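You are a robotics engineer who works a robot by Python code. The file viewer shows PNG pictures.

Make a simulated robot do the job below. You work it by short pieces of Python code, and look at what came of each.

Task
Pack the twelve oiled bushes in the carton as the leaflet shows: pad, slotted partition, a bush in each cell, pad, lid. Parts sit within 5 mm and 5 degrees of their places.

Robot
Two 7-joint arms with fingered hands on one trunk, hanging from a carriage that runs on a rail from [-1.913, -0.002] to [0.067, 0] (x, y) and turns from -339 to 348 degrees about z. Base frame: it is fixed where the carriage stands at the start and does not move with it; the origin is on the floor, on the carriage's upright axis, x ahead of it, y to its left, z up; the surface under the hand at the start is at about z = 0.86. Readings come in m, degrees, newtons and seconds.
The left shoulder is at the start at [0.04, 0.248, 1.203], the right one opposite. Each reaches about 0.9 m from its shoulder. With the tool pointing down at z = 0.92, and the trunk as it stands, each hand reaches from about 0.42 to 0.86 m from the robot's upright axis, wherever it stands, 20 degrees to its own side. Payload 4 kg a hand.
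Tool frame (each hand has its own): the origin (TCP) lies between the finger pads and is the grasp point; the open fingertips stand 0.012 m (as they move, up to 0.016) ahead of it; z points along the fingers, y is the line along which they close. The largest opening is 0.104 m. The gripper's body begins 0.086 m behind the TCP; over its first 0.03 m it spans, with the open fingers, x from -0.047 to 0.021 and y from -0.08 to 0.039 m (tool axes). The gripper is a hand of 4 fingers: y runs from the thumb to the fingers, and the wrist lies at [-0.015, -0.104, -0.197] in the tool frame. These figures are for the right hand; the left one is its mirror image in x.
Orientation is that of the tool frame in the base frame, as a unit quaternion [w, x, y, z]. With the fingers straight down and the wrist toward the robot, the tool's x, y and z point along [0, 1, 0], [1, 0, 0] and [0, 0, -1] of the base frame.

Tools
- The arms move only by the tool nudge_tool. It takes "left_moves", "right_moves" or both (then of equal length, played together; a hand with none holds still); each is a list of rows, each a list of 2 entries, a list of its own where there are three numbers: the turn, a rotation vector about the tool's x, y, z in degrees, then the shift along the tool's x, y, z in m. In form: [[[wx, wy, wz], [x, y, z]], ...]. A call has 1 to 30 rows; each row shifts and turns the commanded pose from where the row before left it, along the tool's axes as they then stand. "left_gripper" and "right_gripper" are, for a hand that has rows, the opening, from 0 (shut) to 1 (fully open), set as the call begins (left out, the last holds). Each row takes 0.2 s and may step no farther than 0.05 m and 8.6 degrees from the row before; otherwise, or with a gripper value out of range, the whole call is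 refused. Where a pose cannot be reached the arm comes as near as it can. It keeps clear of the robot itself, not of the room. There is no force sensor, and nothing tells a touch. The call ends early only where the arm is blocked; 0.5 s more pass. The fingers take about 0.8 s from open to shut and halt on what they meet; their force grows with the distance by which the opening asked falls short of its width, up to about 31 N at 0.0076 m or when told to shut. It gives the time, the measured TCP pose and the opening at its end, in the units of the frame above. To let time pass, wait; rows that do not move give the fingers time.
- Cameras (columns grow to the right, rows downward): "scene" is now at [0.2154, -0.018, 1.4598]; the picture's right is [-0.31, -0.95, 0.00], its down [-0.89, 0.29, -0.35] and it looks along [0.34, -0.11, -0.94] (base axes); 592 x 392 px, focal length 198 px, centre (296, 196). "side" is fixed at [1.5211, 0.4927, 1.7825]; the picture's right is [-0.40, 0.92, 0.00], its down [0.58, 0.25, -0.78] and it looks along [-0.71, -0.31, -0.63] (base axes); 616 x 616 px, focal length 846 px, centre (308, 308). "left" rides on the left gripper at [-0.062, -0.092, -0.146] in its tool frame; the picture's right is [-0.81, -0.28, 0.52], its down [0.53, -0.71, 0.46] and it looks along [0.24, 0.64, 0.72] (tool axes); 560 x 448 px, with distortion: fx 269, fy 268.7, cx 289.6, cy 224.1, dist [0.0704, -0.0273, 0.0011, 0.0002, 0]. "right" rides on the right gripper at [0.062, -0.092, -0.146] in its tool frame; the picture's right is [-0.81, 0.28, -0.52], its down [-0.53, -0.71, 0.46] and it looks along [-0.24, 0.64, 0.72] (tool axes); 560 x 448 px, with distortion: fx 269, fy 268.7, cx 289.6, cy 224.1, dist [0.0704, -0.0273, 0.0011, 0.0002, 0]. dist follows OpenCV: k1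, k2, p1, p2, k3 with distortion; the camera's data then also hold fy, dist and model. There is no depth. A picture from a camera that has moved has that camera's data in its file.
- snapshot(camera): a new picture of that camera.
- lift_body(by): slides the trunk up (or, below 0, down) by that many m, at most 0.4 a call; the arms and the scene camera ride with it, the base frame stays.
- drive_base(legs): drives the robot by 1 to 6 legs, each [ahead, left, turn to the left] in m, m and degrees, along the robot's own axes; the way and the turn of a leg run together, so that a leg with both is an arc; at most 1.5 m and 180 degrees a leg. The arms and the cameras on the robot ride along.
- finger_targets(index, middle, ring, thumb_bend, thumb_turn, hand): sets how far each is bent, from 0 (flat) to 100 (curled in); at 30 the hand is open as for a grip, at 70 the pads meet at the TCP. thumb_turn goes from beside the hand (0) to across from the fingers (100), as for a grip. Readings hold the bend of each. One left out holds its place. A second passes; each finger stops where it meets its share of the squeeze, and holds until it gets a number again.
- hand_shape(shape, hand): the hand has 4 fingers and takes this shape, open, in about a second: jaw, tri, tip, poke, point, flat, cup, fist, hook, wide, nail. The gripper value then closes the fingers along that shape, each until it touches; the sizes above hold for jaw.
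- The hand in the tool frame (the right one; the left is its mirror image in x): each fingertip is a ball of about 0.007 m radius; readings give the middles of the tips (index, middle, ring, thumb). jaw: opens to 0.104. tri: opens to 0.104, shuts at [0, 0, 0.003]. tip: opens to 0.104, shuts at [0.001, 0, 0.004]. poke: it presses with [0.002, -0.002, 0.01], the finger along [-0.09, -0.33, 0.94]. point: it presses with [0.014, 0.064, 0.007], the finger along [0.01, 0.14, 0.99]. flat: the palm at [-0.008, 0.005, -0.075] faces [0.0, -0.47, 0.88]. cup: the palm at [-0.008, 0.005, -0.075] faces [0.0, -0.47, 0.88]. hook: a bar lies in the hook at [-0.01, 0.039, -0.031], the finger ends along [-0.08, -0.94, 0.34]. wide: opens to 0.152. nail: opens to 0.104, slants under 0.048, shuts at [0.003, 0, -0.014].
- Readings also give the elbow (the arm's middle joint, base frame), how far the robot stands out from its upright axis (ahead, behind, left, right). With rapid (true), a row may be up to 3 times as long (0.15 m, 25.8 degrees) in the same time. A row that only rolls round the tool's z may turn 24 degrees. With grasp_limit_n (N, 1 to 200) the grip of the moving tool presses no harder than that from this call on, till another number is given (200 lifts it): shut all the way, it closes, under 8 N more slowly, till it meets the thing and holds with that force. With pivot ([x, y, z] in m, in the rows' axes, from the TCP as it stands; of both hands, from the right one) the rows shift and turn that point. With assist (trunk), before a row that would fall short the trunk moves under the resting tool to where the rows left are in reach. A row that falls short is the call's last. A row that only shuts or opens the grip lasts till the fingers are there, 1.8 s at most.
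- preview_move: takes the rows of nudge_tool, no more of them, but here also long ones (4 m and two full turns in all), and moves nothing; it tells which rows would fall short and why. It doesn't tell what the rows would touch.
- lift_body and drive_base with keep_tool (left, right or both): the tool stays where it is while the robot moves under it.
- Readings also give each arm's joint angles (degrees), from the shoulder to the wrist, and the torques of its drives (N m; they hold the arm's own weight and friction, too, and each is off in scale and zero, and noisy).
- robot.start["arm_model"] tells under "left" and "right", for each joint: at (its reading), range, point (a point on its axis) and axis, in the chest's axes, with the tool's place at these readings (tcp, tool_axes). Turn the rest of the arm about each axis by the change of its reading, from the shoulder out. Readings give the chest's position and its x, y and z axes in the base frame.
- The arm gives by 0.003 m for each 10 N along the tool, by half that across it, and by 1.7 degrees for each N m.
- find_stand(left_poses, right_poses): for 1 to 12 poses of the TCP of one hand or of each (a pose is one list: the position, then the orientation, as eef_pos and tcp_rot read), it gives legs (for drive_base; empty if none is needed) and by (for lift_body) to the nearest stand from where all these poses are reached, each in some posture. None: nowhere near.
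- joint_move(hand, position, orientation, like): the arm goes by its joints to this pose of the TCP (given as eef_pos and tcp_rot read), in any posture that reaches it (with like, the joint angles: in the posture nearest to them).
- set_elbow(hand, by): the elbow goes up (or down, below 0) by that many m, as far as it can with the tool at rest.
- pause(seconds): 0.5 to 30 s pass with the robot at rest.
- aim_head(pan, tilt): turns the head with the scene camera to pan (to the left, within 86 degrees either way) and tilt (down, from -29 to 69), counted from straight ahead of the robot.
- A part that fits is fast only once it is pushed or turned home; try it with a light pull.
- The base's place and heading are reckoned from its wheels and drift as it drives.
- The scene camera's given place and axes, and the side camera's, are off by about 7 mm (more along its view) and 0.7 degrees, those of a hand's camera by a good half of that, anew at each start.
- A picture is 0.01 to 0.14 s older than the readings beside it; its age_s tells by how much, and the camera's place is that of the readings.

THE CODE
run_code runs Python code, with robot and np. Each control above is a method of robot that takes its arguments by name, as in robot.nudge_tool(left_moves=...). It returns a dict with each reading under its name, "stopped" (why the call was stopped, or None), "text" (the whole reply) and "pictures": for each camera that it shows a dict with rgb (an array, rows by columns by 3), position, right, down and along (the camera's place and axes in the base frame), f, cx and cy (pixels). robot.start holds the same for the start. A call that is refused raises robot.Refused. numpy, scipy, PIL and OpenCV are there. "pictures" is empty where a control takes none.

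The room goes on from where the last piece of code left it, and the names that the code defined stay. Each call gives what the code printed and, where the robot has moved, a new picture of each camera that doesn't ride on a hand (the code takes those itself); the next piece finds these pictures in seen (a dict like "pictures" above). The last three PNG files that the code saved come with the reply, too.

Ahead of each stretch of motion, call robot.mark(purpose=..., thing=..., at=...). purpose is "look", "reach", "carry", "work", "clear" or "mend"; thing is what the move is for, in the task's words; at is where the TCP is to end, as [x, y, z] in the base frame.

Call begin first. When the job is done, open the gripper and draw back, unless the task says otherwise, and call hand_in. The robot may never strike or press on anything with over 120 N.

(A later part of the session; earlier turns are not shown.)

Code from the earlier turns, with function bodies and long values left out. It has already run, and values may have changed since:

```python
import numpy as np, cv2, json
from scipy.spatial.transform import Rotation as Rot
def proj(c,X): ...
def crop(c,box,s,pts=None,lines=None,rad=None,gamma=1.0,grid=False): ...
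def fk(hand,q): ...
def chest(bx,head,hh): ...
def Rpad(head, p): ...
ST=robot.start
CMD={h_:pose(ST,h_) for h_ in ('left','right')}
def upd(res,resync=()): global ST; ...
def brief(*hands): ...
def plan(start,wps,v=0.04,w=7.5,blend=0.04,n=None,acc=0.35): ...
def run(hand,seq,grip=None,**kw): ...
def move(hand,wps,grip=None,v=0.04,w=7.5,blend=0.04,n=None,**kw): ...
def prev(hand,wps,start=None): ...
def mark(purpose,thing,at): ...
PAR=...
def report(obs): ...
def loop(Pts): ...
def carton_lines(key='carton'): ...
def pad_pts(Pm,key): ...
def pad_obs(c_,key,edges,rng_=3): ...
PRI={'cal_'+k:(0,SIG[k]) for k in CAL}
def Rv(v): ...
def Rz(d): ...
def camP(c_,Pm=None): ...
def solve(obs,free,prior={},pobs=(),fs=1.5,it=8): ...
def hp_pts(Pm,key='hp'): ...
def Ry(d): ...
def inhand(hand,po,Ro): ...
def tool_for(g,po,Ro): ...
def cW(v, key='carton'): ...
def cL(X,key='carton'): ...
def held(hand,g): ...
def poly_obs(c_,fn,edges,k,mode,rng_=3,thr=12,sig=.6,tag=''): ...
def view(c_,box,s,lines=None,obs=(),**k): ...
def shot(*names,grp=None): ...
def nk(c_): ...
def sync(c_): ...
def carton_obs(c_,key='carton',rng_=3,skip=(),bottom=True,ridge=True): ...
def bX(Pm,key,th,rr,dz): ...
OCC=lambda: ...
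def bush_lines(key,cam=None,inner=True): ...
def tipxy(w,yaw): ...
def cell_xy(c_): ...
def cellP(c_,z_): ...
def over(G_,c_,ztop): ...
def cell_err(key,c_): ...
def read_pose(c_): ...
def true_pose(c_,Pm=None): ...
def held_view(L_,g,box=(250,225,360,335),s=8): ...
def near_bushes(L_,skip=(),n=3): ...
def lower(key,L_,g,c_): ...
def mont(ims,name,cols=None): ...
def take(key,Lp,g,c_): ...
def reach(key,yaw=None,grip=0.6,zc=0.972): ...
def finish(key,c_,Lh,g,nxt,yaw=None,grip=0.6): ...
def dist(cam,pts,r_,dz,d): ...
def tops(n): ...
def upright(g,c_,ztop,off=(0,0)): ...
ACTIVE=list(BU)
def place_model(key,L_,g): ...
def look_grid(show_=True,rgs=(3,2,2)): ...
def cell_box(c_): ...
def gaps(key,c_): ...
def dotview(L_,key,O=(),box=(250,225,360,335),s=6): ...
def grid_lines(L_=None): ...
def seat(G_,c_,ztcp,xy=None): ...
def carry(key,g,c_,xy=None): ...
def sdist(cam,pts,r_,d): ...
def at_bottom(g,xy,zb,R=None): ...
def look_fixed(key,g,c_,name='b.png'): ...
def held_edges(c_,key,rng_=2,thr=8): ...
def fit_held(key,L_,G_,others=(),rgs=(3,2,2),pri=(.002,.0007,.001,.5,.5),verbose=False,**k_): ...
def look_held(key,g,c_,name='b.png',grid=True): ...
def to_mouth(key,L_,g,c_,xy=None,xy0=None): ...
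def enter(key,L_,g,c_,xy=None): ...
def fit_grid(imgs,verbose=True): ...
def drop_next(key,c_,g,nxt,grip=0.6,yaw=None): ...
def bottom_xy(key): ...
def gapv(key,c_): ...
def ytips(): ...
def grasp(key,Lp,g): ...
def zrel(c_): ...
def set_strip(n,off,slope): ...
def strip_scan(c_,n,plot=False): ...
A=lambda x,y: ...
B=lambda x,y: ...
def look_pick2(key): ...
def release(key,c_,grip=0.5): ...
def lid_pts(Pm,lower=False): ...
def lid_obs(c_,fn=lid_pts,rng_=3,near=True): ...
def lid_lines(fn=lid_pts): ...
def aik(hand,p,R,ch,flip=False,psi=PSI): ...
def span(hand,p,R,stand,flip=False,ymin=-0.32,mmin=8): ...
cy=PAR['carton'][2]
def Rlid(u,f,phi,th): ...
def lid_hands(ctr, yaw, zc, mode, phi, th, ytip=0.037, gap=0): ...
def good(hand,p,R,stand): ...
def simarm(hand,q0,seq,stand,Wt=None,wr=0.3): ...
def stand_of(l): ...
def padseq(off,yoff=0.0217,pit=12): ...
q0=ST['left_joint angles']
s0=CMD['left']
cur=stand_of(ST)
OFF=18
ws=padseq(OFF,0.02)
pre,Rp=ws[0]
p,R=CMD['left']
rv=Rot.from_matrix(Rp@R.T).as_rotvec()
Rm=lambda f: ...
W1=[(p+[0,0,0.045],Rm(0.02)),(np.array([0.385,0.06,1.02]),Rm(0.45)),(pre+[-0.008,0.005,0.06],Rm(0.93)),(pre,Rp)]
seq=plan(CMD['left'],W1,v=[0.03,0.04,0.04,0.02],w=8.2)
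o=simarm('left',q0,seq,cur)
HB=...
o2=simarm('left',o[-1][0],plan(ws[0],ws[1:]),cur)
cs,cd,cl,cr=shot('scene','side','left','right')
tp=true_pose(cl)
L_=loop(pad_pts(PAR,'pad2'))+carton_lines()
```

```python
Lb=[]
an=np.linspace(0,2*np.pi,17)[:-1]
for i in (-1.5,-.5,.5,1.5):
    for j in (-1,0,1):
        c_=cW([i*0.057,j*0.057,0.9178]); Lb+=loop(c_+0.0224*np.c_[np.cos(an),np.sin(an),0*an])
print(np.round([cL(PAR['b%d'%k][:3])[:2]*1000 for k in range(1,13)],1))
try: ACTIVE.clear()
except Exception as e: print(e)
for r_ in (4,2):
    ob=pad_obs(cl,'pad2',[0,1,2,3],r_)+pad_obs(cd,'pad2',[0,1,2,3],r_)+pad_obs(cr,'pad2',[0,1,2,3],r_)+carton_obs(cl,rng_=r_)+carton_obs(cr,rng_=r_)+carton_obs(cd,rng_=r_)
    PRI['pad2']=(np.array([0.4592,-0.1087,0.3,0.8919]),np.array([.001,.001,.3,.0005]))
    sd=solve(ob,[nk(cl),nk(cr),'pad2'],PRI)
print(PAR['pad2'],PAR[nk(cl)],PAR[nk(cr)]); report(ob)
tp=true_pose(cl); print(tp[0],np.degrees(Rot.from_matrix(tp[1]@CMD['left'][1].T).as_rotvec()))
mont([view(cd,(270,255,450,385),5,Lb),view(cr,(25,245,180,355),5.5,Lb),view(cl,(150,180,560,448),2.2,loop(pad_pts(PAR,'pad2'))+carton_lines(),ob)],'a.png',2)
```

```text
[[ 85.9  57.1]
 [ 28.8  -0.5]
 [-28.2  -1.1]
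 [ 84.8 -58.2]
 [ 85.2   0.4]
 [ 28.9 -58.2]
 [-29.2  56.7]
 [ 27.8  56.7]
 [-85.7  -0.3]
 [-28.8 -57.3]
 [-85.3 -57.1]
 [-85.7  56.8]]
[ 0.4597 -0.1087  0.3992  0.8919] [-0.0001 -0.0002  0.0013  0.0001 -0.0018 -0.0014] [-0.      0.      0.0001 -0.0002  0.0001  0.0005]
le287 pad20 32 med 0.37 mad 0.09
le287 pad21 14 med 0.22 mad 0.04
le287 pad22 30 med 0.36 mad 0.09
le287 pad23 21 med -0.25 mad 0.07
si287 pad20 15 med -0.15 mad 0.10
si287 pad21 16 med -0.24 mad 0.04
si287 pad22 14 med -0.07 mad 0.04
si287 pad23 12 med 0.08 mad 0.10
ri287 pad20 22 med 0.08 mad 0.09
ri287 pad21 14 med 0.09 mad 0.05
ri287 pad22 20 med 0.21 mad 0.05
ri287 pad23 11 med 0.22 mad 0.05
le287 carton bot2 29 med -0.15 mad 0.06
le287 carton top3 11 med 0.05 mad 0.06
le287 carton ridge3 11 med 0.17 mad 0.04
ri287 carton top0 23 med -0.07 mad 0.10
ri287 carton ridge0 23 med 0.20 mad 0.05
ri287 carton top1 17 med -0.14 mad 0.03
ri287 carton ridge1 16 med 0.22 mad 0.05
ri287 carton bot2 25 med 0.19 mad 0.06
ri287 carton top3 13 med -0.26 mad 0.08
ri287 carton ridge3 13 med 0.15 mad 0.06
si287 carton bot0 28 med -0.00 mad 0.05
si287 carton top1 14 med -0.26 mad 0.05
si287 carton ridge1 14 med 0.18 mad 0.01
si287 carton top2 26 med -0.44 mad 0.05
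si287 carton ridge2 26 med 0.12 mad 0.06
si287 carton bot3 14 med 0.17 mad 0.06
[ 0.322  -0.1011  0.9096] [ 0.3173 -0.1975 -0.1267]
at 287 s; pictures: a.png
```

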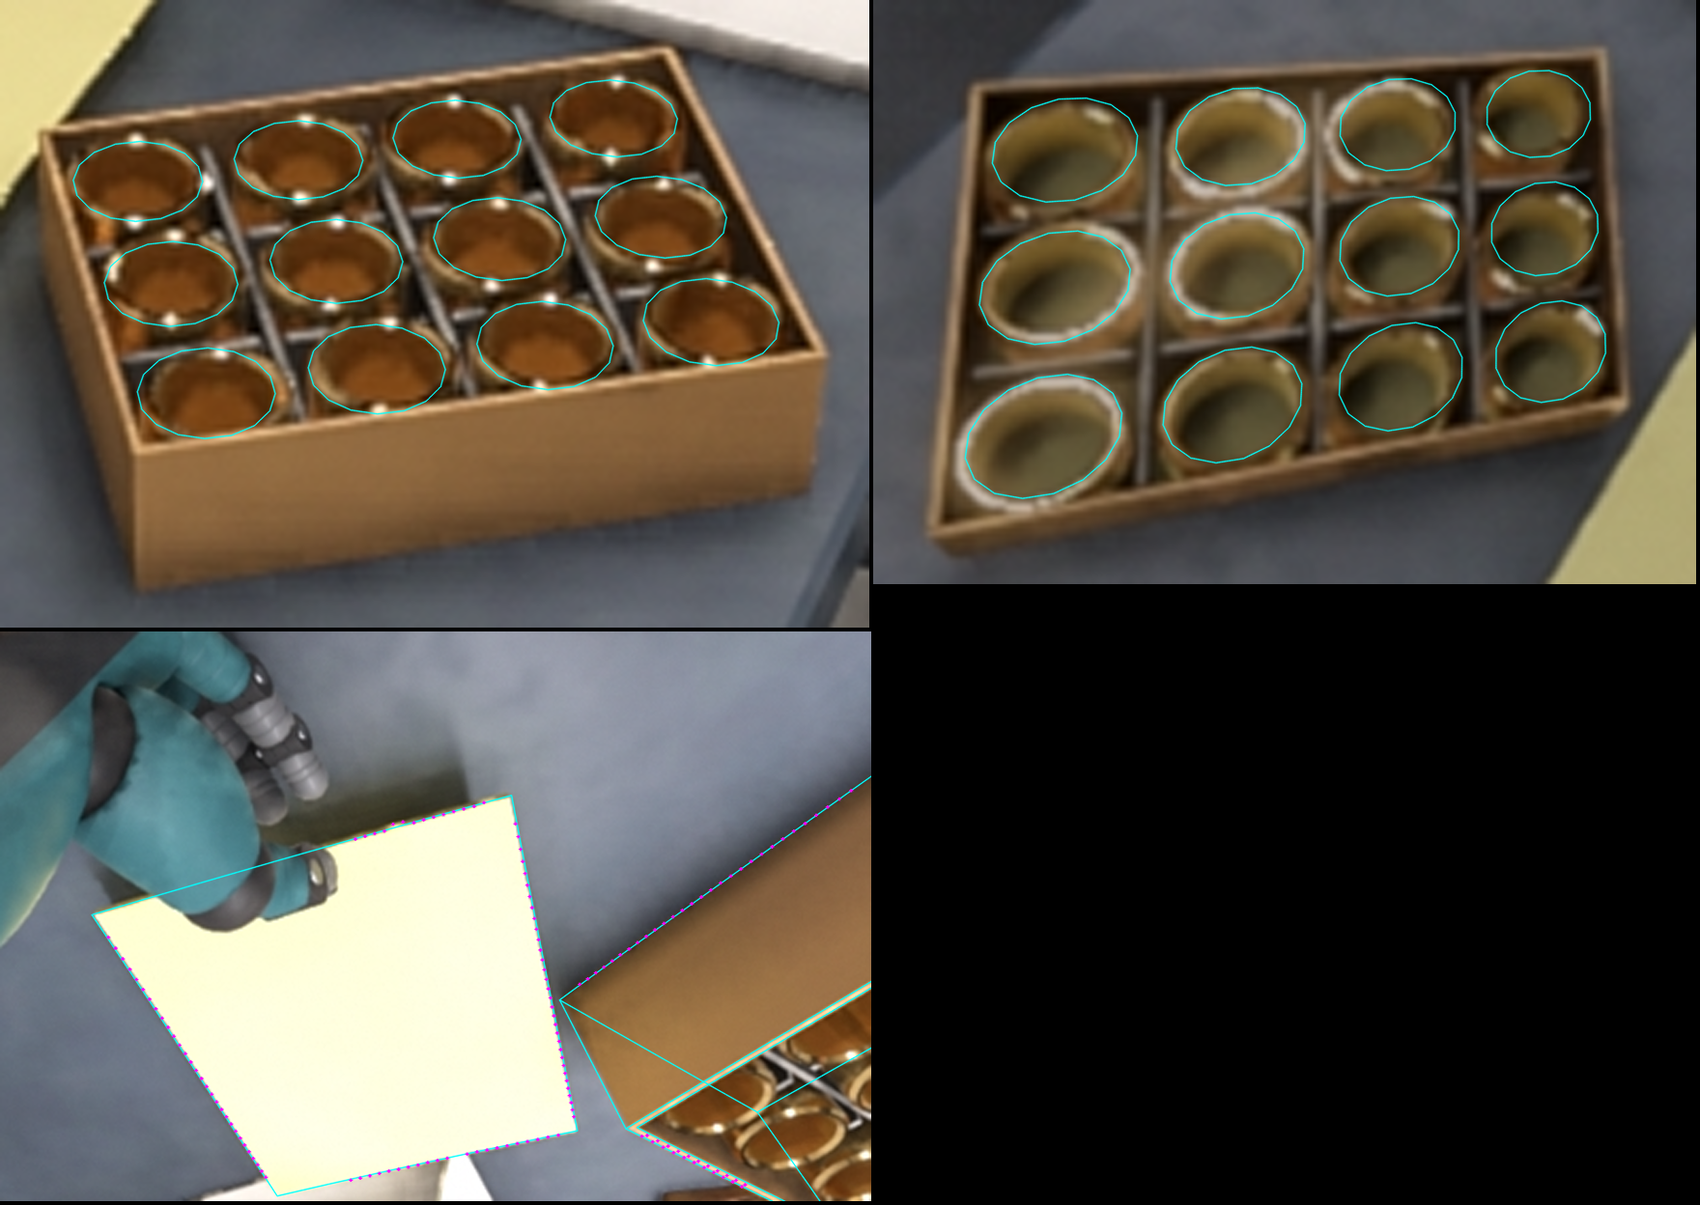

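```python
sync(cl)
ws=padseq(OFF,0.02); pin,Rp=ws[1]; hd=Rz(PAR['pad2'][2]+OFF)[:,0]
mark('reach','pad',pin)
move('left',[(pin-0.024*hd,Rp),(pin,Rp)],v=0.012,blend=0.008)
brief('left')
cl,cd=shot('left','side')
tp=true_pose(cl); print(tp[0],pin)
L_=loop(pad_pts(PAR,'pad2'))+carton_lines()
mont([view(cl,(100,130,460,448),2.4,L_),view(cd,(170,170,330,320),5,L_)],'a.png',2)
```

```text
t 288.9 base [-0.1505, -0.0022, -29.0] chest [-0.1501, -0.0, 1.5241] out [0.592, 0.094, 0.37, 0.318]
left [ 0.3601 -0.089   0.8956] err mm [-0.6  0.4 -0.2] deg [-0.46  0.   -0.07] w 0.0184 q [39.9, 14.4, -91.7, 62.2, 19.3, -69.9, -58.2] el [0.2107, 0.1409, 1.2761]
   tips [[-0.0087, 0.0158, 0.0035], [0.0088, 0.0143, 0.0043], [0.0254, -0.0069, -0.0543], [-0.0001, -0.0163, 0.0027]] [64.0, 64.0, 95.0, 63.0, 100.0]
[ 0.3599 -0.09    0.8951] [ 0.3607 -0.0894  0.8958]
at 289 s; pictures: scene, side, a.png
```

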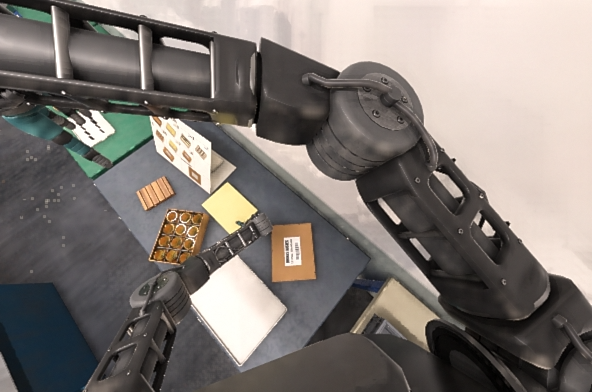

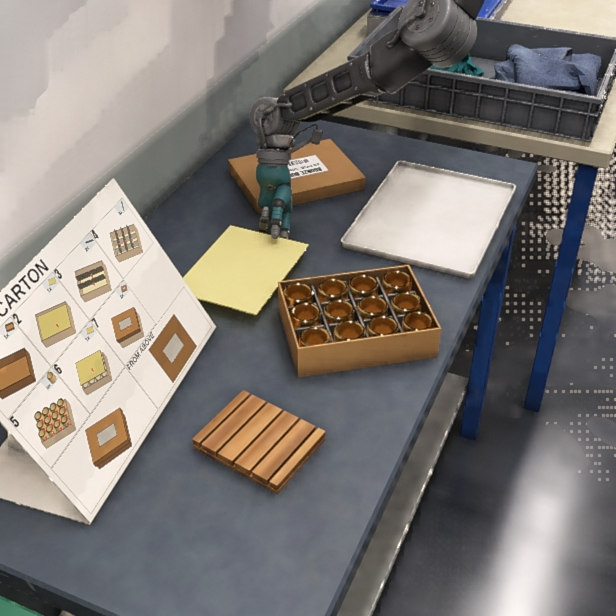

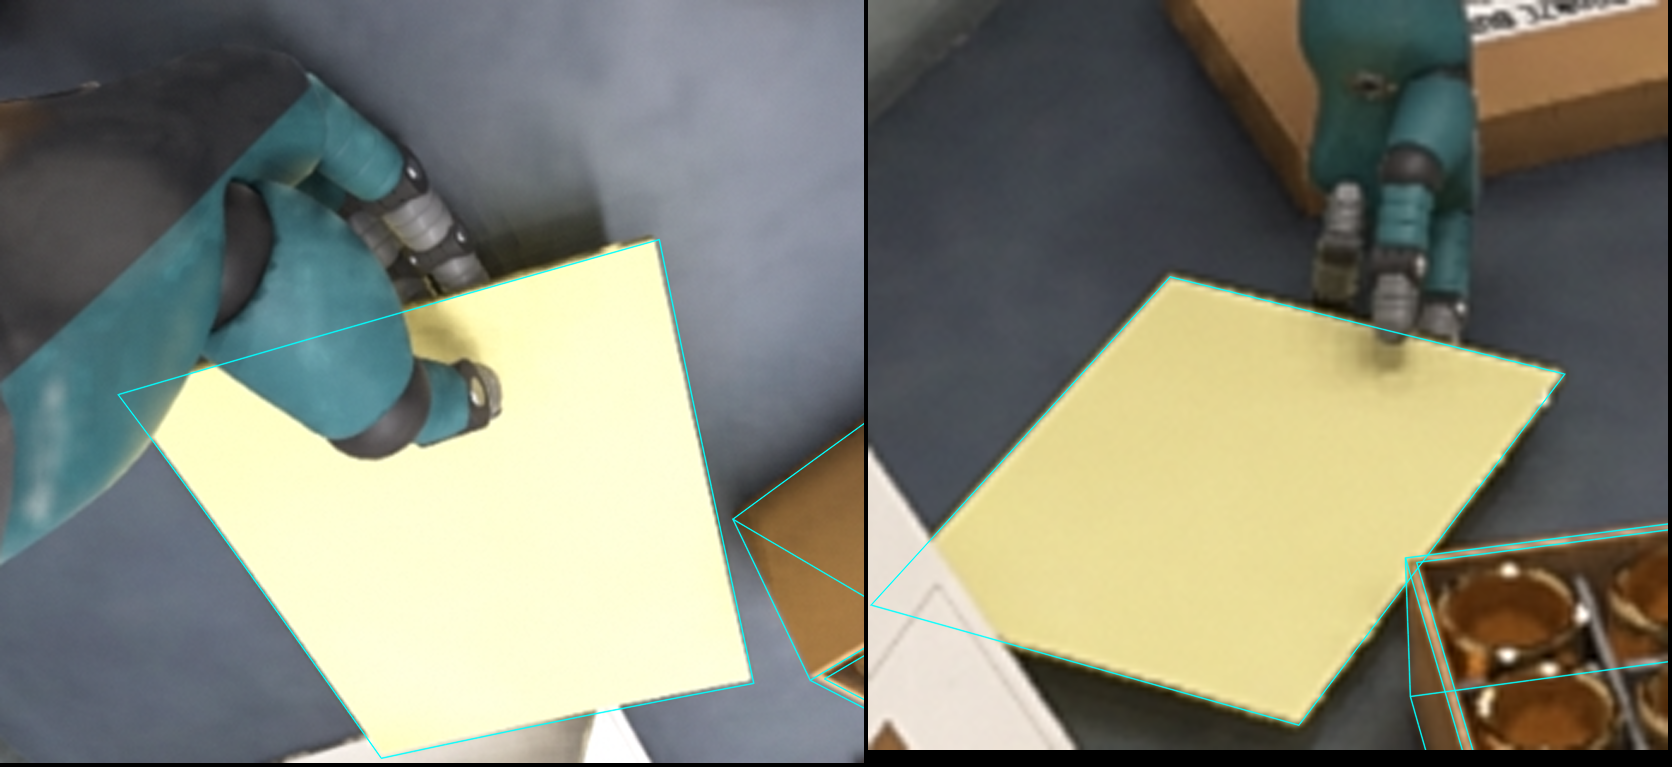

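```python
c3=PAR['pad2']; po=np.r_[c3[:2],0.8958]; Rg=Rpad(c3[2]+OFF,9); gp=(Rg.T@(po-pin),Rg.T@Rz(c3[2]))
hov=cW([-0.1157-0.023+0.012,0.02,0.975]); Rh=Rpad(cy+OFF,11)
W2=[(pin+[-0.003,0.004,0.04],Rpad(c3[2]+OFF,13)),(pin+[-0.005,0.03,0.095],Rpad(c3[2]+OFF-3,9)),(np.array([0.40,0.13,1.0]),Rpad(cy+OFF+20,9)),(hov,Rh)]
seq=plan(CMD['left'],W2,v=[0.018,0.03,0.035,0.025],w=6)
o=simarm('left',ST['left_joint angles'],seq,cur)
loc=np.array([[x,y,0] for x in np.linspace(-.111,.111,7) for y in np.linspace(-.0824,.0824,7)])
LF=np.array([np.array([0.60,-0.085,0.865])*(1-a)+np.array([0.613,-0.234,1.127])*a+b*np.array([0.415,0.041,0]) for a in np.linspace(0,1,30) for b in np.linspace(0,.3,12)])
for (pp,RR),(q,P_,e) in zip(seq,o):
    X=pp+RR@gp[0]+loc@(RR@gp[1]).T
    print(np.round(pp,3),np.round(q).astype(int),'low %.3f leaflet %.3f'%(X[:,2].min(),np.linalg.norm(X[:,None]-LF[None],axis=2).min()))
txt=prev('left',seq); print(txt)
if txt.startswith('every row'):
    mark('reach','pad',pin)
    res=robot.nudge_tool(left_moves=[[[0,0,0],[0,0,0]]],left_gripper=0.0); upd(res); brief('left')
    mark('carry','pad',hov)
    run('left',seq); brief('left')
    cs,cd,cl,cr=shot('scene','side','left','right')
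    PAR['hp']=held('left',gp); L_=loop(hp_pts(PAR))+carton_lines()
    mont([view(cl,(0,0,560,448),1.6,L_),view(cd,(200,130,510,400),2.7,L_),view(cr,(0,200,280,448),3,L_),view(cs,(100,160,300,330),4,L_)],'a.png',2)
```

```text
[ 0.36  -0.089  0.899] [ 40  14 -92  62  19 -71 -58] low 0.846 leaflet 0.038
[ 0.36  -0.088  0.91 ] [ 40  14 -93  64  16 -74 -56] low 0.868 leaflet 0.035
[ 0.358 -0.085  0.927] [ 41  15 -94  67  14 -78 -54] low 0.900 leaflet 0.035
[ 0.358 -0.08   0.944] [ 41  16 -95  71  12 -82 -52] low 0.928 leaflet 0.037
[ 0.357 -0.07   0.968] [ 42  20 -97  78  10 -86 -52] low 0.962 leaflet 0.041
[ 0.359 -0.048  0.987] [ 44  26 -98  86   8 -87 -52] low 0.985 leaflet 0.045
[ 0.365 -0.019  0.993] [  44   33 -101   93    5  -85  -54] low 0.993 leaflet 0.051
[0.373 0.014 0.994] [  45   40 -104   99    1  -80  -55] low 0.994 leaflet 0.059
[0.381 0.047 0.996] [  46   48 -107  103   -4  -74  -56] low 0.996 leaflet 0.072
[0.388 0.08  0.998] [  47   55 -110  106   -9  -67  -57] low 0.998 leaflet 0.088
[0.396 0.112 0.998] [  47   61 -112  107  -15  -59  -57] low 0.998 leaflet 0.106
[0.404 0.136 0.997] [  48   66 -114  107  -20  -52  -57] low 0.996 leaflet 0.118
[0.414 0.158 0.994] [  48   69 -114  105  -25  -45  -56] low 0.992 leaflet 0.129
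[0.424 0.18  0.989] [  48   72 -115  102  -31  -38  -53] low 0.986 leaflet 0.139
[0.434 0.201 0.985] [  47   74 -114   98  -39  -32  -48] low 0.980 leaflet 0.150
[0.444 0.223 0.98 ] [  45   75 -113   94  -50  -26  -40] low 0.974 leaflet 0.162
[0.452 0.239 0.976] [  44   76 -111   90  -62  -22  -30] low 0.969 leaflet 0.171
[0.455 0.245 0.975] [  43   76 -111   89  -67  -21  -26] low 0.967 leaflet 0.174
every row is in reach
left fingertips at the last pose, as now bent (base frame): [[0.46, 0.252, 0.957], [0.449, 0.238, 0.957], [0.397, 0.257, 0.99], [0.459, 0.242, 0.987]]
t 290.4 base [-0.1505, -0.0022, -29.0] chest [-0.1502, 0.0001, 1.5241] out [0.592, 0.094, 0.37, 0.318]
left [ 0.3588 -0.0883  0.8933] err mm [-1.9  1.1 -2.5] deg [-0.37 -0.14 -0.02] w 0.0001 q [39.8, 14.3, -91.8, 62.0, 19.2, -70.0, -58.1] el [0.212, 0.1418, 1.2766]
   tips [[-0.0074, 0.0061, 0.0046], [0.0078, 0.0036, 0.0027], [0.0249, -0.0067, -0.0601], [-0.001, -0.0058, 0.0018]] [70.0, 71.0, 98.0, 68.0, 100.0]
t 295.1 base [-0.1505, -0.0022, -29.0] chest [-0.149, 0.0003, 1.525] out [0.592, 0.094, 0.619, 0.318]
left [0.4541 0.2467 0.9718] err mm [-0.7  1.7 -3.2] deg [-0.14  0.1  -0.1 ] w 0.0001 q [41.7, 76.0, -110.0, 88.4, -68.6, -21.4, -24.8] el [0.2135, 0.434, 1.4396]
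   tips [[-0.0085, 0.0039, 0.0024], [0.0078, 0.0036, 0.0027], [0.025, -0.004, -0.0657], [-0.0003, -0.0069, 0.0021]] [71.0, 71.0, 100.0, 68.0, 100.0]
at 295 s; pictures: scene, side, a.png
```

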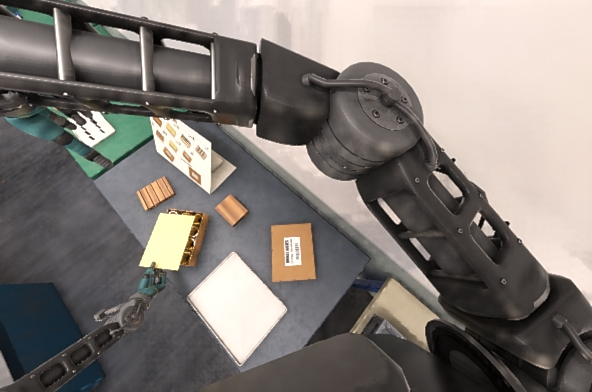

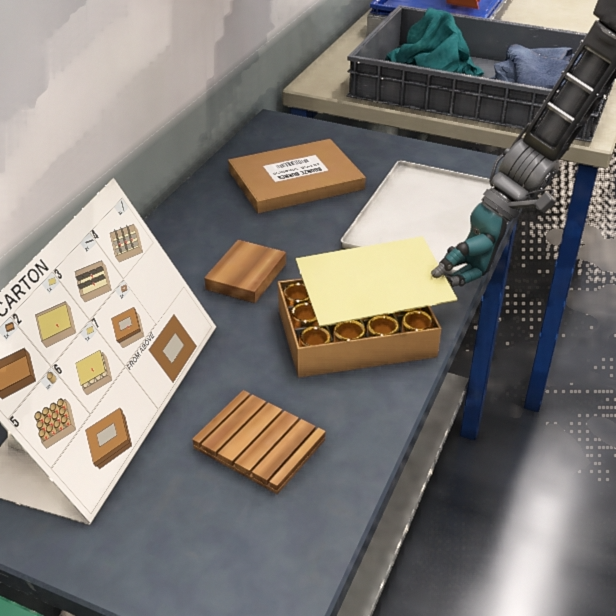

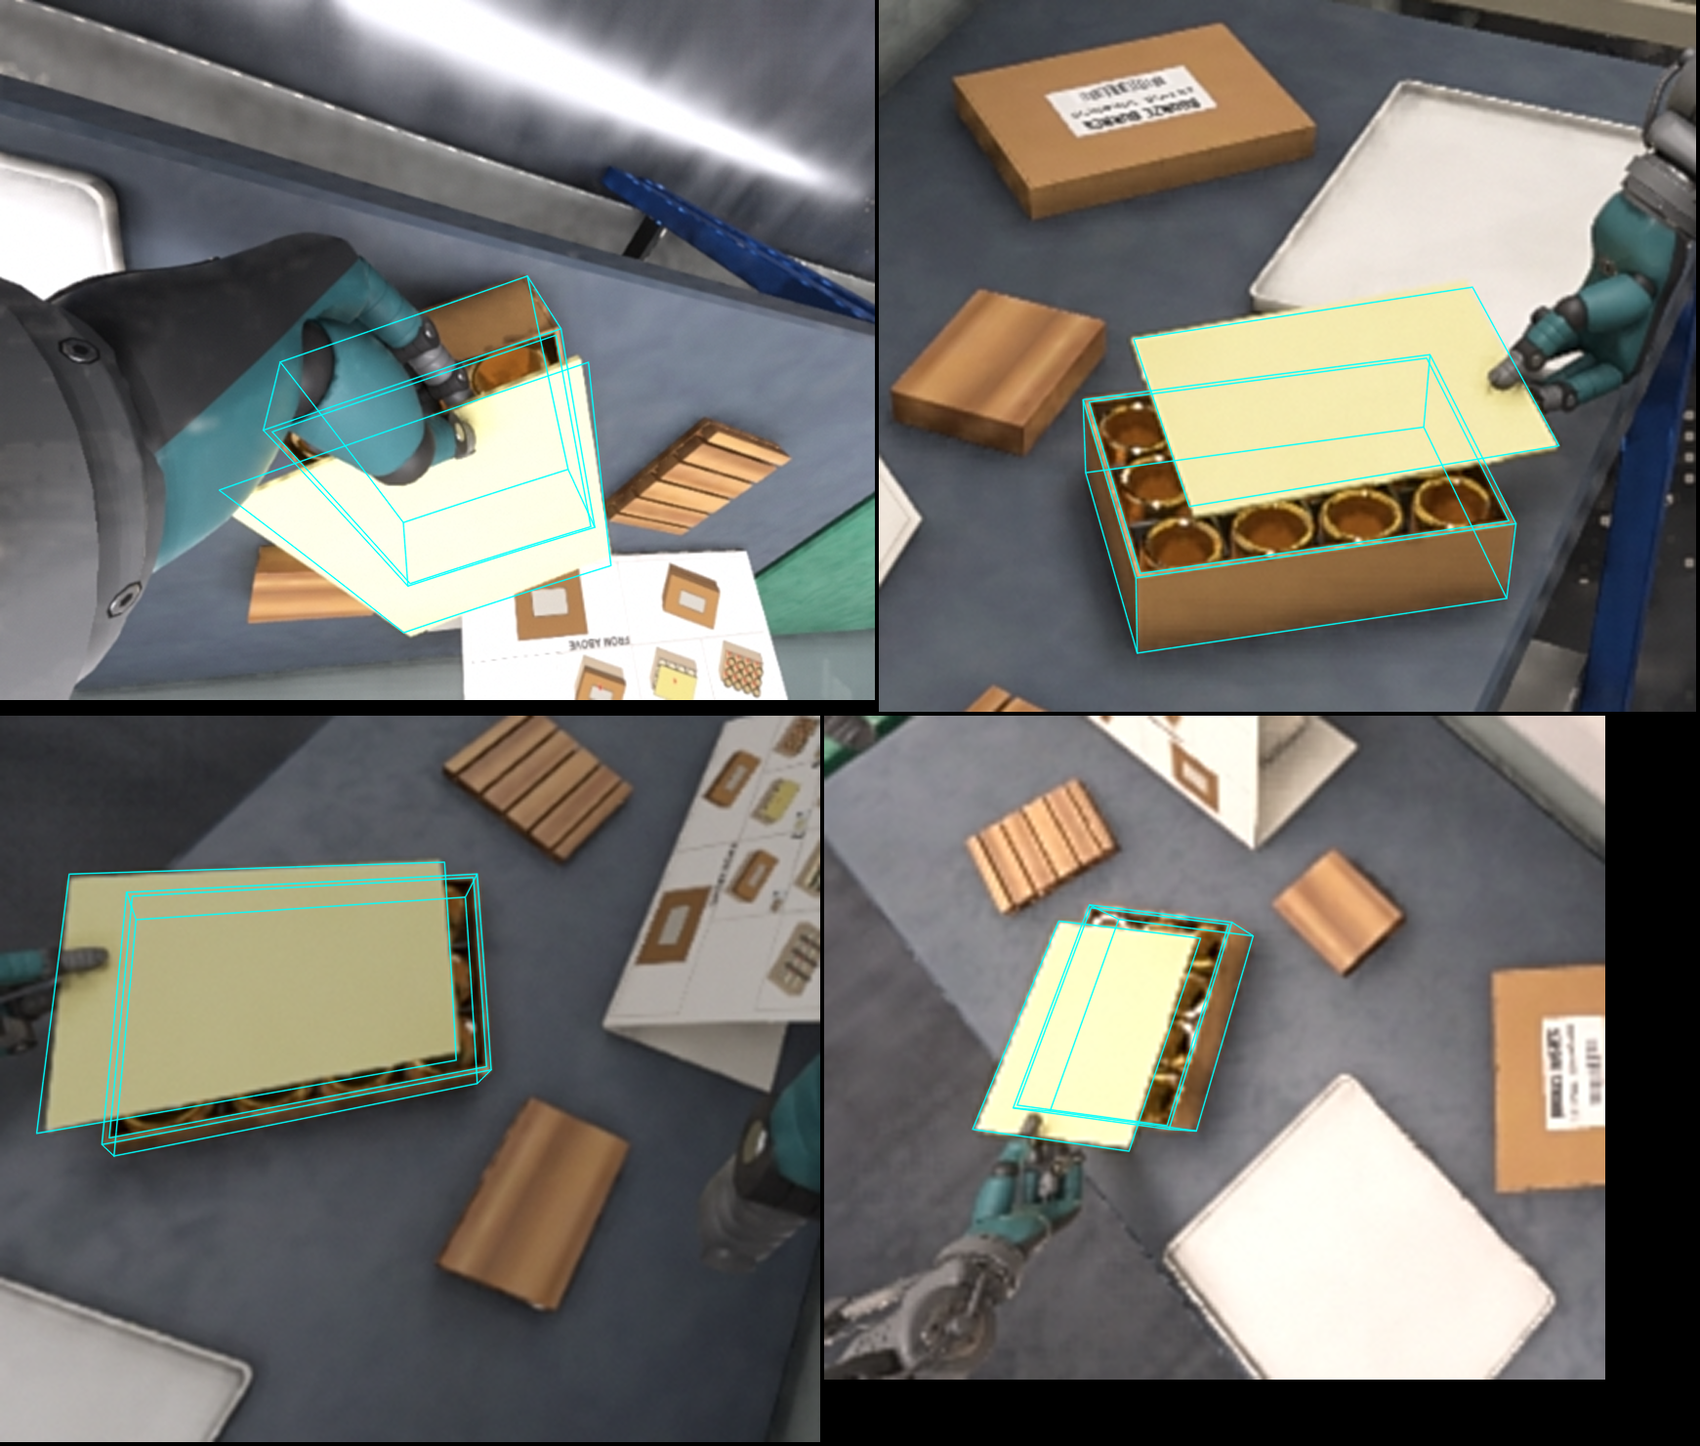

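```python
def filt(obs,polyfn,mg=3):
    out=[]
    for o_ in obs:
        cam=camP(o_['c']); poly=cv2.convexHull(proj(cam,polyfn(PAR)).astype(np.float32))
        k=np.array([cv2.pointPolygonTest(poly,(float(u),float(v)),True)<-mg for u,v in o_['uv']])
        if k.sum()<2: continue
        n_=dict(o_); n_['uv']=o_['uv'][k]; n_['n']=o_['n'][k]; n_['d']=o_['d'][k]; n_['f']=(lambda Pm,f=o_['f'],k=k:f(Pm)[k]); out.append(n_)
    return out
def fit_hp(cams,rs=(6,4,2),edges=None):
    for r_ in rs:
        ob=[]
        for c_ in cams:
            ob+=poly_obs(c_,hp_pts,(edges or {}).get(c_['name'],[0,1,2,3]),'g',1,rng_=r_+(2 if c_['name']=='left' and r_>2 else 0),thr=10,tag='hp')
            ob+=filt(carton_obs(c_,rng_=min(r_,3)),hp_pts)
        sd=solve(ob,[nk(c_) for c_ in cams if c_['name']!='side']+['hp'],PRI)
    return ob,sd
def hp_rep():
    X=cL(hp_pts(PAR)); Rr=Rz(cy).T@Rv(PAR['hp'][3:]); print('corners (carton frame, mm)\n',np.round(X*1000,1),'yaw/pitch/roll',np.round(Rot.from_matrix(Rr).as_euler('ZYX',degrees=True),2))
ob,sd=fit_hp([cl,cd,cr,cs]); hp_rep(); print(sd['hp']); report(ob)
tp=true_pose(cl); print(tp[0],CMD['left'][0],np.degrees(Rot.from_matrix(tp[1]@CMD['left'][1].T).as_rotvec()))
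L_=loop(hp_pts(PAR))+carton_lines()
mont([view(cl,(120,160,440,430),2.7,L_,ob),view(cd,(265,225,470,385),4.2,L_,ob),view(cr,(0,240,180,360),4.8,L_,ob),view(cs,(125,195,225,285),7,L_,ob)],'a.png',2)
```

```text
corners (carton frame, mm)
 [[  81.6   86.2  962.7]
 [-139.9   80.7  971.2]
 [-135.5  -83.6  981.8]
 [  86.   -78.1  973.3]] yaw/pitch/roll [ 1.41  2.19 -3.71]
[0.0004 0.0003 0.0003 0.0026 0.0023 0.0022]
le295 hp0 25 med 0.12 mad 0.17
le295 hp1 8 med -0.07 mad 0.23
le295 hp2 29 med 0.16 mad 0.16
le295 hp3 15 med -0.12 mad 0.06
le295 carton bot1 10 med -0.41 mad 0.10
si295 hp0 28 med 0.06 mad 0.35
si295 hp1 4 med -0.03 mad 0.05
si295 hp2 13 med -0.01 mad 0.05
si295 hp3 14 med 0.18 mad 0.04
si295 carton bot0 28 med 0.00 mad 0.06
si295 carton top1 4 med -0.12 mad 0.13
si295 carton ridge1 4 med 0.15 mad 0.03
si295 carton top2 3 med -0.62 mad 0.01
si295 carton ridge2 3 med 0.00 mad 0.06
si295 carton bot3 14 med 0.21 mad 0.03
ri295 hp0 25 med 0.12 mad 0.12
ri295 hp1 14 med 0.45 mad 0.08
ri295 hp2 29 med 0.22 mad 0.11
ri295 hp3 13 med 0.57 mad 0.08
ri295 carton bot2 25 med -0.00 mad 0.05
ri295 carton top3 13 med -0.05 mad 0.04
ri295 carton ridge3 13 med 0.37 mad 0.08
sc295 hp0 11 med -0.10 mad 0.12
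sc295 hp1 6 med -0.01 mad 0.10
sc295 hp2 11 med -0.16 mad 0.09
sc295 hp3 7 med 0.09 mad 0.05
sc295 carton bot2 10 med 0.07 mad 0.05
sc295 carton top3 7 med -0.26 mad 0.34
sc295 carton ridge3 7 med -0.32 mad 0.18
[0.4545 0.2444 0.9731] [0.4548 0.245  0.975 ] [-0.2287  0.0153 -0.0637]
at 295 s; pictures: a.png
```

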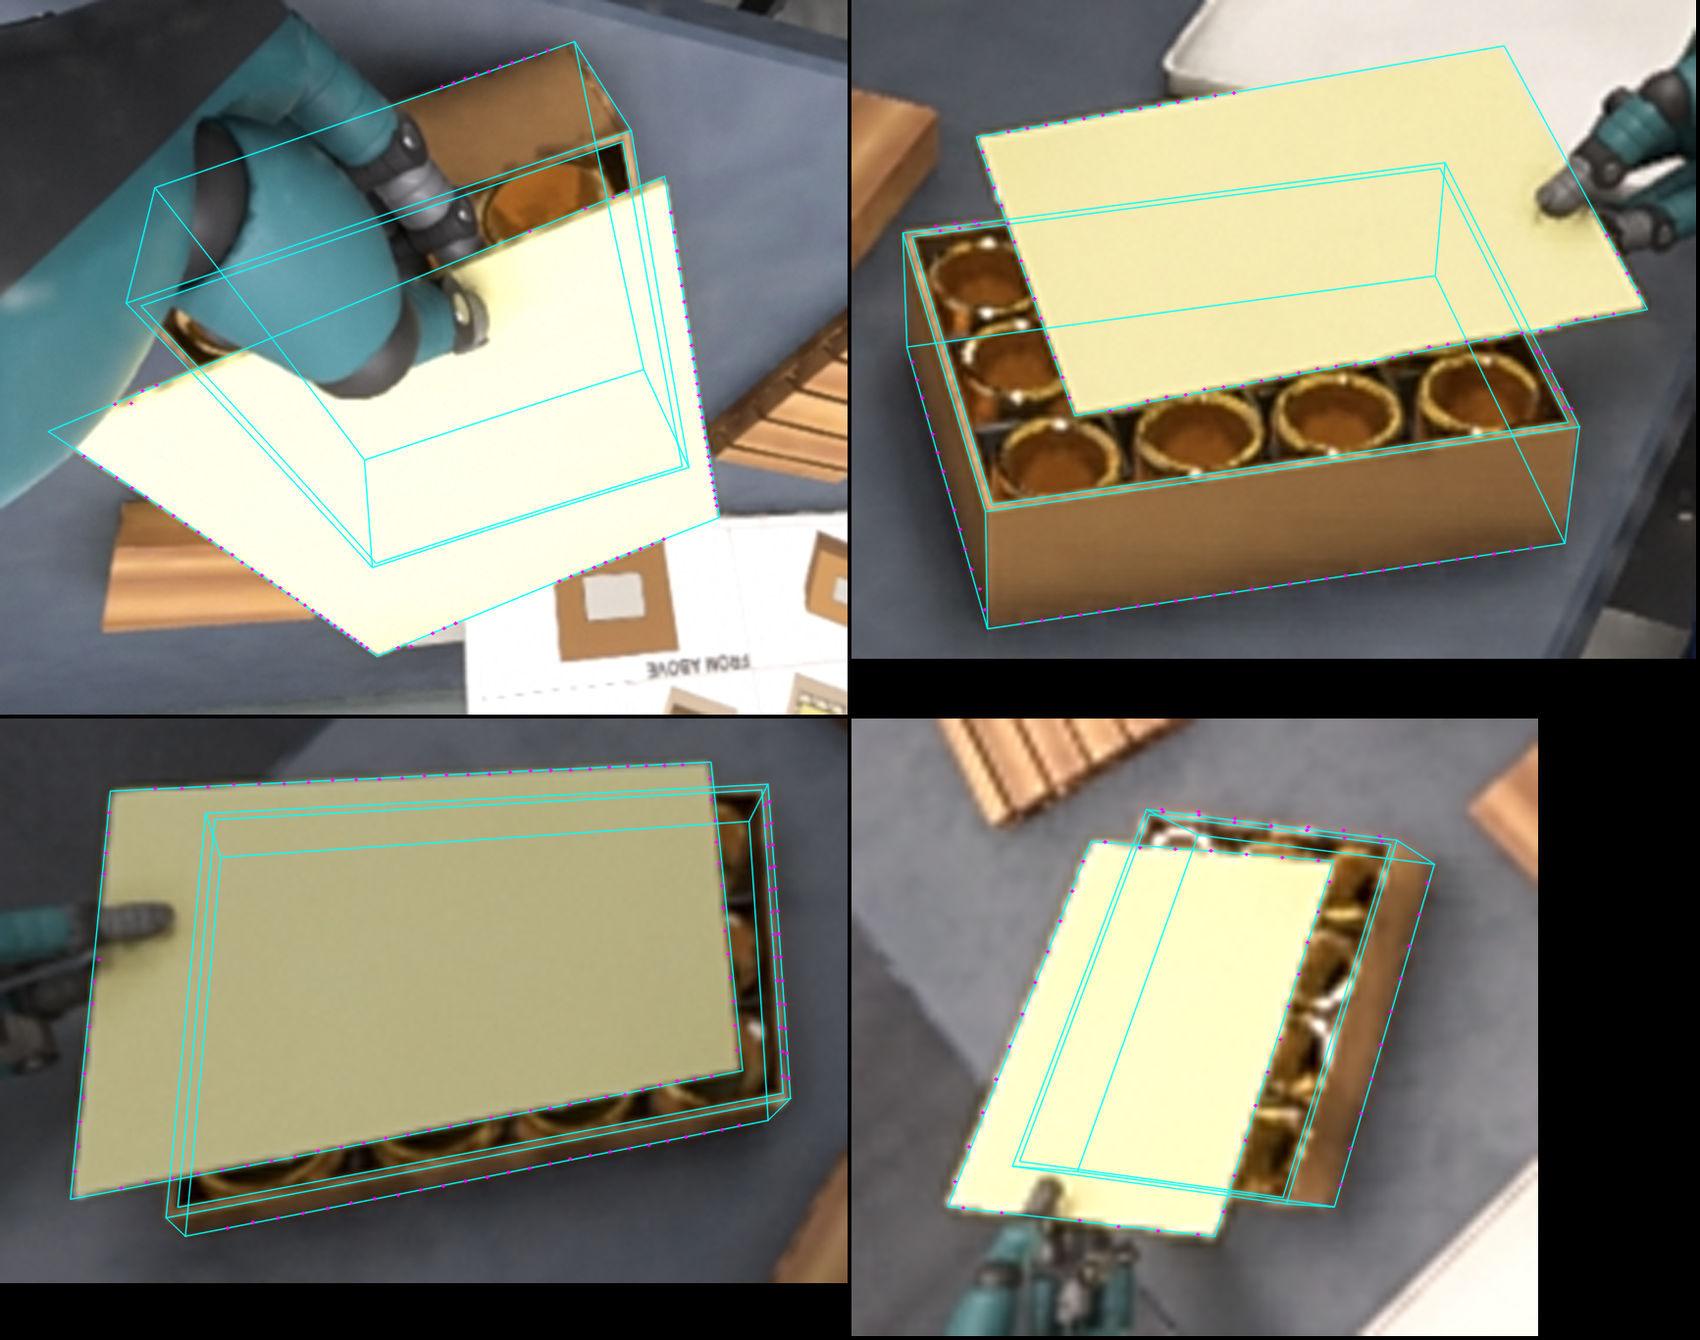

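```python
sync(cl)
gp=inhand('left',PAR['hp'][:3],Rv(PAR['hp'][3:]))
def padlay(xnear,dz=0,th=1.6):
    Ro=Rz(cy)@Ry(th); A=cW([xnear,0,0.9256+dz+(-0.114-xnear)*np.tan(np.radians(th))]); return A+Ro[:,0]*PAR['pdim'][0]/2,Ro
xn=-0.139
tg=tool_for(gp,*padlay(xn))
T0=np.array(ST['left_fingertips']); T1=np.array([[-0.0087,0.0158,0.0035],[0.0088,0.0143,0.0043],[0.0254,-0.0069,-0.0543],[-0.0001,-0.0163,0.0027]])
print(np.round(cL(tg[0]+T0@tg[1].T)*1000,1),np.round(cL(tg[0]+T1@tg[1].T)*1000,1))
fx=max(cL(tg[0]+T0@tg[1].T)[:2,0].max(),cL(tg[0]+T1@tg[1].T)[:2,0].max())+0.007
xn+=(-0.1157-0.002)-fx; print('near edge',xn)
tg=tool_for(gp,*padlay(xn)); up=tool_for(gp,*padlay(xn,0.015))
seq=plan(CMD['left'],[up,tg],v=[0.015,0.005],w=2,blend=0.008); print(len(seq),prev('left',seq))
mark('carry','pad',tg[0]); run('left',seq); brief('left')
cs,cd,cl,cr=shot('scene','side','left','right')
PAR['hp']=held('left',gp); L_=loop(hp_pts(PAR))+carton_lines()
mont([view(cl,(120,160,460,430),2.5),view(cd,(265,225,470,385),4.2),view(cr,(0,240,180,360),4.8),view(cs,(125,195,225,285),7)],'a.png',2)
```

```text
[[-127.8   29.6  920.7]
 [-122.9   14.   920. ]
 [-181.3  -22.2  937.5]
 [-123.9   21.6  930.9]] [[-128.8   30.2  908.8]
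 [-122.9   13.6  909.1]
 [-169.9  -19.3  938.5]
 [-121.7   21.5  940.1]]
near edge -0.14084334340446686
8 every row is in reach
left fingertips at the last pose, as now bent (base frame): [[0.46, 0.253, 0.919], [0.45, 0.24, 0.919], [0.387, 0.267, 0.937], [0.456, 0.246, 0.93]]
t 297.2 base [-0.1505, -0.0022, -28.9] chest [-0.1491, 0.0004, 1.525] out [0.592, 0.094, 0.604, 0.318]
left [0.4523 0.2488 0.9243] err mm [-1.8  1.6 -0.2] deg [ 0.25 -0.07  0.22] w 0.0001 q [36.2, 66.8, -110.1, 76.6, -73.1, -27.7, -20.2] el [0.2209, 0.4072, 1.3916]
   tips [[-0.0069, 0.0048, 0.0035], [0.0078, 0.0036, 0.0027], [0.025, -0.004, -0.0657], [0.0004, -0.0074, 0.0017]] [71.0, 71.0, 100.0, 69.0, 100.0]
at 297 s; pictures: scene, side, a.png
```

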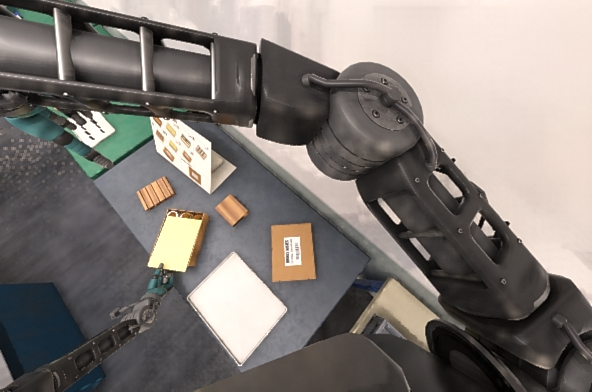

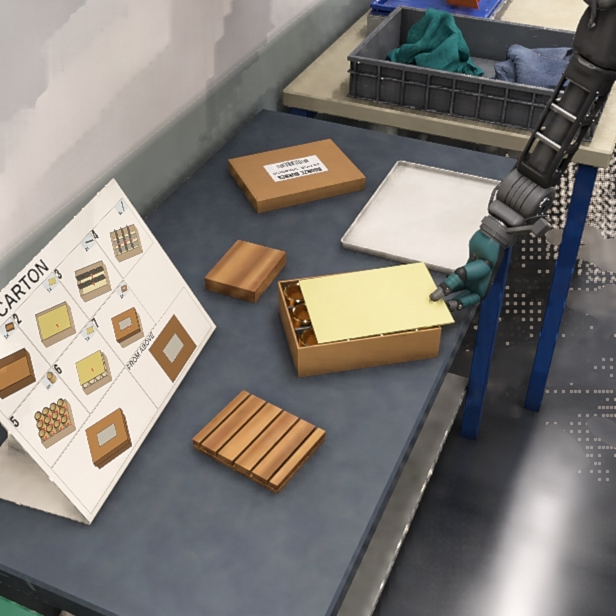

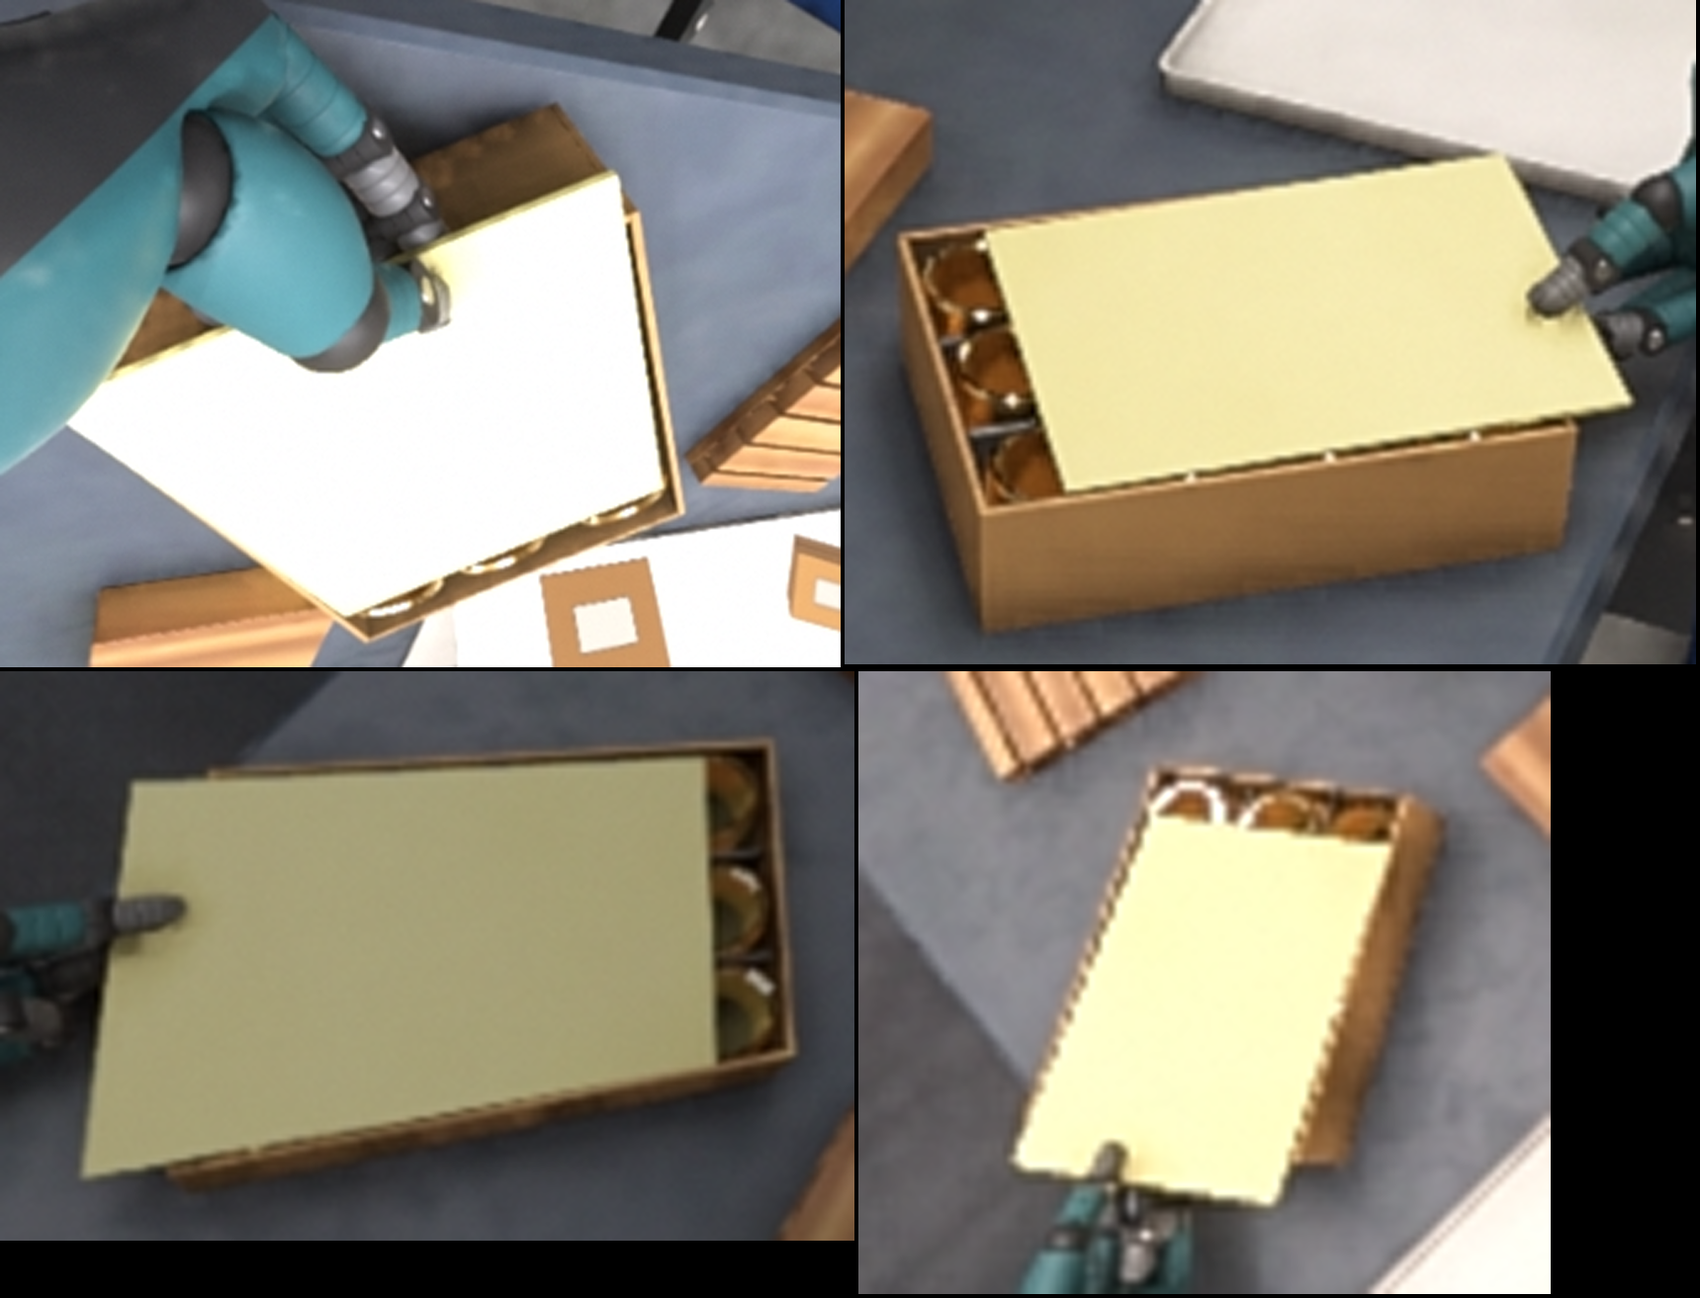

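```python
ob,sd=fit_hp([cl,cd,cr,cs],rs=(3,2,2)); hp_rep(); print(sd['hp']); report(ob)
tp=true_pose(cl); print(tp[0],CMD['left'][0],np.degrees(Rot.from_matrix(tp[1]@CMD['left'][1].T).as_rotvec()))
L_=loop(hp_pts(PAR))+carton_lines()
mont([view(cl,(120,160,460,430),2.5,L_,ob),view(cd,(265,245,470,385),4.2,L_,ob),crop(camP(cd),(270,262,340,302),12),crop(camP(cl),(220,370,320,430),8.5),crop(camP(cd),(280,310,350,350),12),crop(camP(cl),(340,310,440,370),8.5)],'a.png',2)
```

```text
corners (carton frame, mm)
 [[  82.2   78.7  921.2]
 [-139.5   81.6  926.5]
 [-141.6  -83.1  927.5]
 [  80.1  -86.   922.2]] yaw/pitch/roll [-0.74  1.37 -0.35]
[0.0002 0.0002 0.0002 0.0026 0.0022 0.0022]
le297 hp0 26 med -0.42 mad 0.10
le297 hp1 11 med -0.07 mad 0.02
le297 hp2 28 med -0.36 mad 0.40
le297 hp3 28 med 0.22 mad 0.11
le297 carton top0 24 med -0.09 mad 0.04
le297 carton ridge0 24 med 0.22 mad 0.08
le297 carton bot1 9 med 0.07 mad 0.06
le297 carton top2 3 med -0.06 mad 0.02
le297 carton ridge2 2 med 0.18 mad 0.01
le297 carton top3 27 med 0.11 mad 0.45
le297 carton ridge3 26 med -0.39 mad 0.29
si297 hp0 27 med 0.12 mad 0.09
si297 hp1 9 med 0.40 mad 0.35
si297 hp2 25 med 0.12 mad 0.09
si297 hp3 13 med 0.10 mad 0.17
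si297 carton bot0 28 med 0.02 mad 0.06
si297 carton top2 3 med -0.59 mad 0.00
si297 carton ridge2 2 med 0.06 mad 0.03
si297 carton bot3 14 med 0.19 mad 0.06
ri297 hp0 24 med 0.33 mad 0.14
ri297 hp1 13 med 0.41 mad 0.07
ri297 hp2 27 med 0.48 mad 0.22
ri297 hp3 13 med 0.53 mad 0.10
ri297 carton top0 8 med -0.17 mad 0.05
ri297 carton ridge0 3 med 0.10 mad 0.11
ri297 carton bot2 25 med 0.18 mad 0.09
ri297 carton top3 13 med -0.08 mad 0.08
ri297 carton ridge3 13 med 0.36 mad 0.05
sc297 hp0 10 med 0.04 mad 0.10
sc297 hp1 6 med -0.08 mad 0.08
sc297 hp2 10 med -0.29 mad 0.17
sc297 hp3 6 med 0.07 mad 0.16
sc297 carton bot2 10 med 0.22 mad 0.05
sc297 carton top3 7 med -0.29 mad 0.40
sc297 carton ridge3 7 med -0.52 mad 0.18
[0.4545 0.2468 0.925 ] [0.4541 0.2472 0.9245] [ 0.1345 -0.0768  0.3465]
at 297 s; pictures: a.png
```

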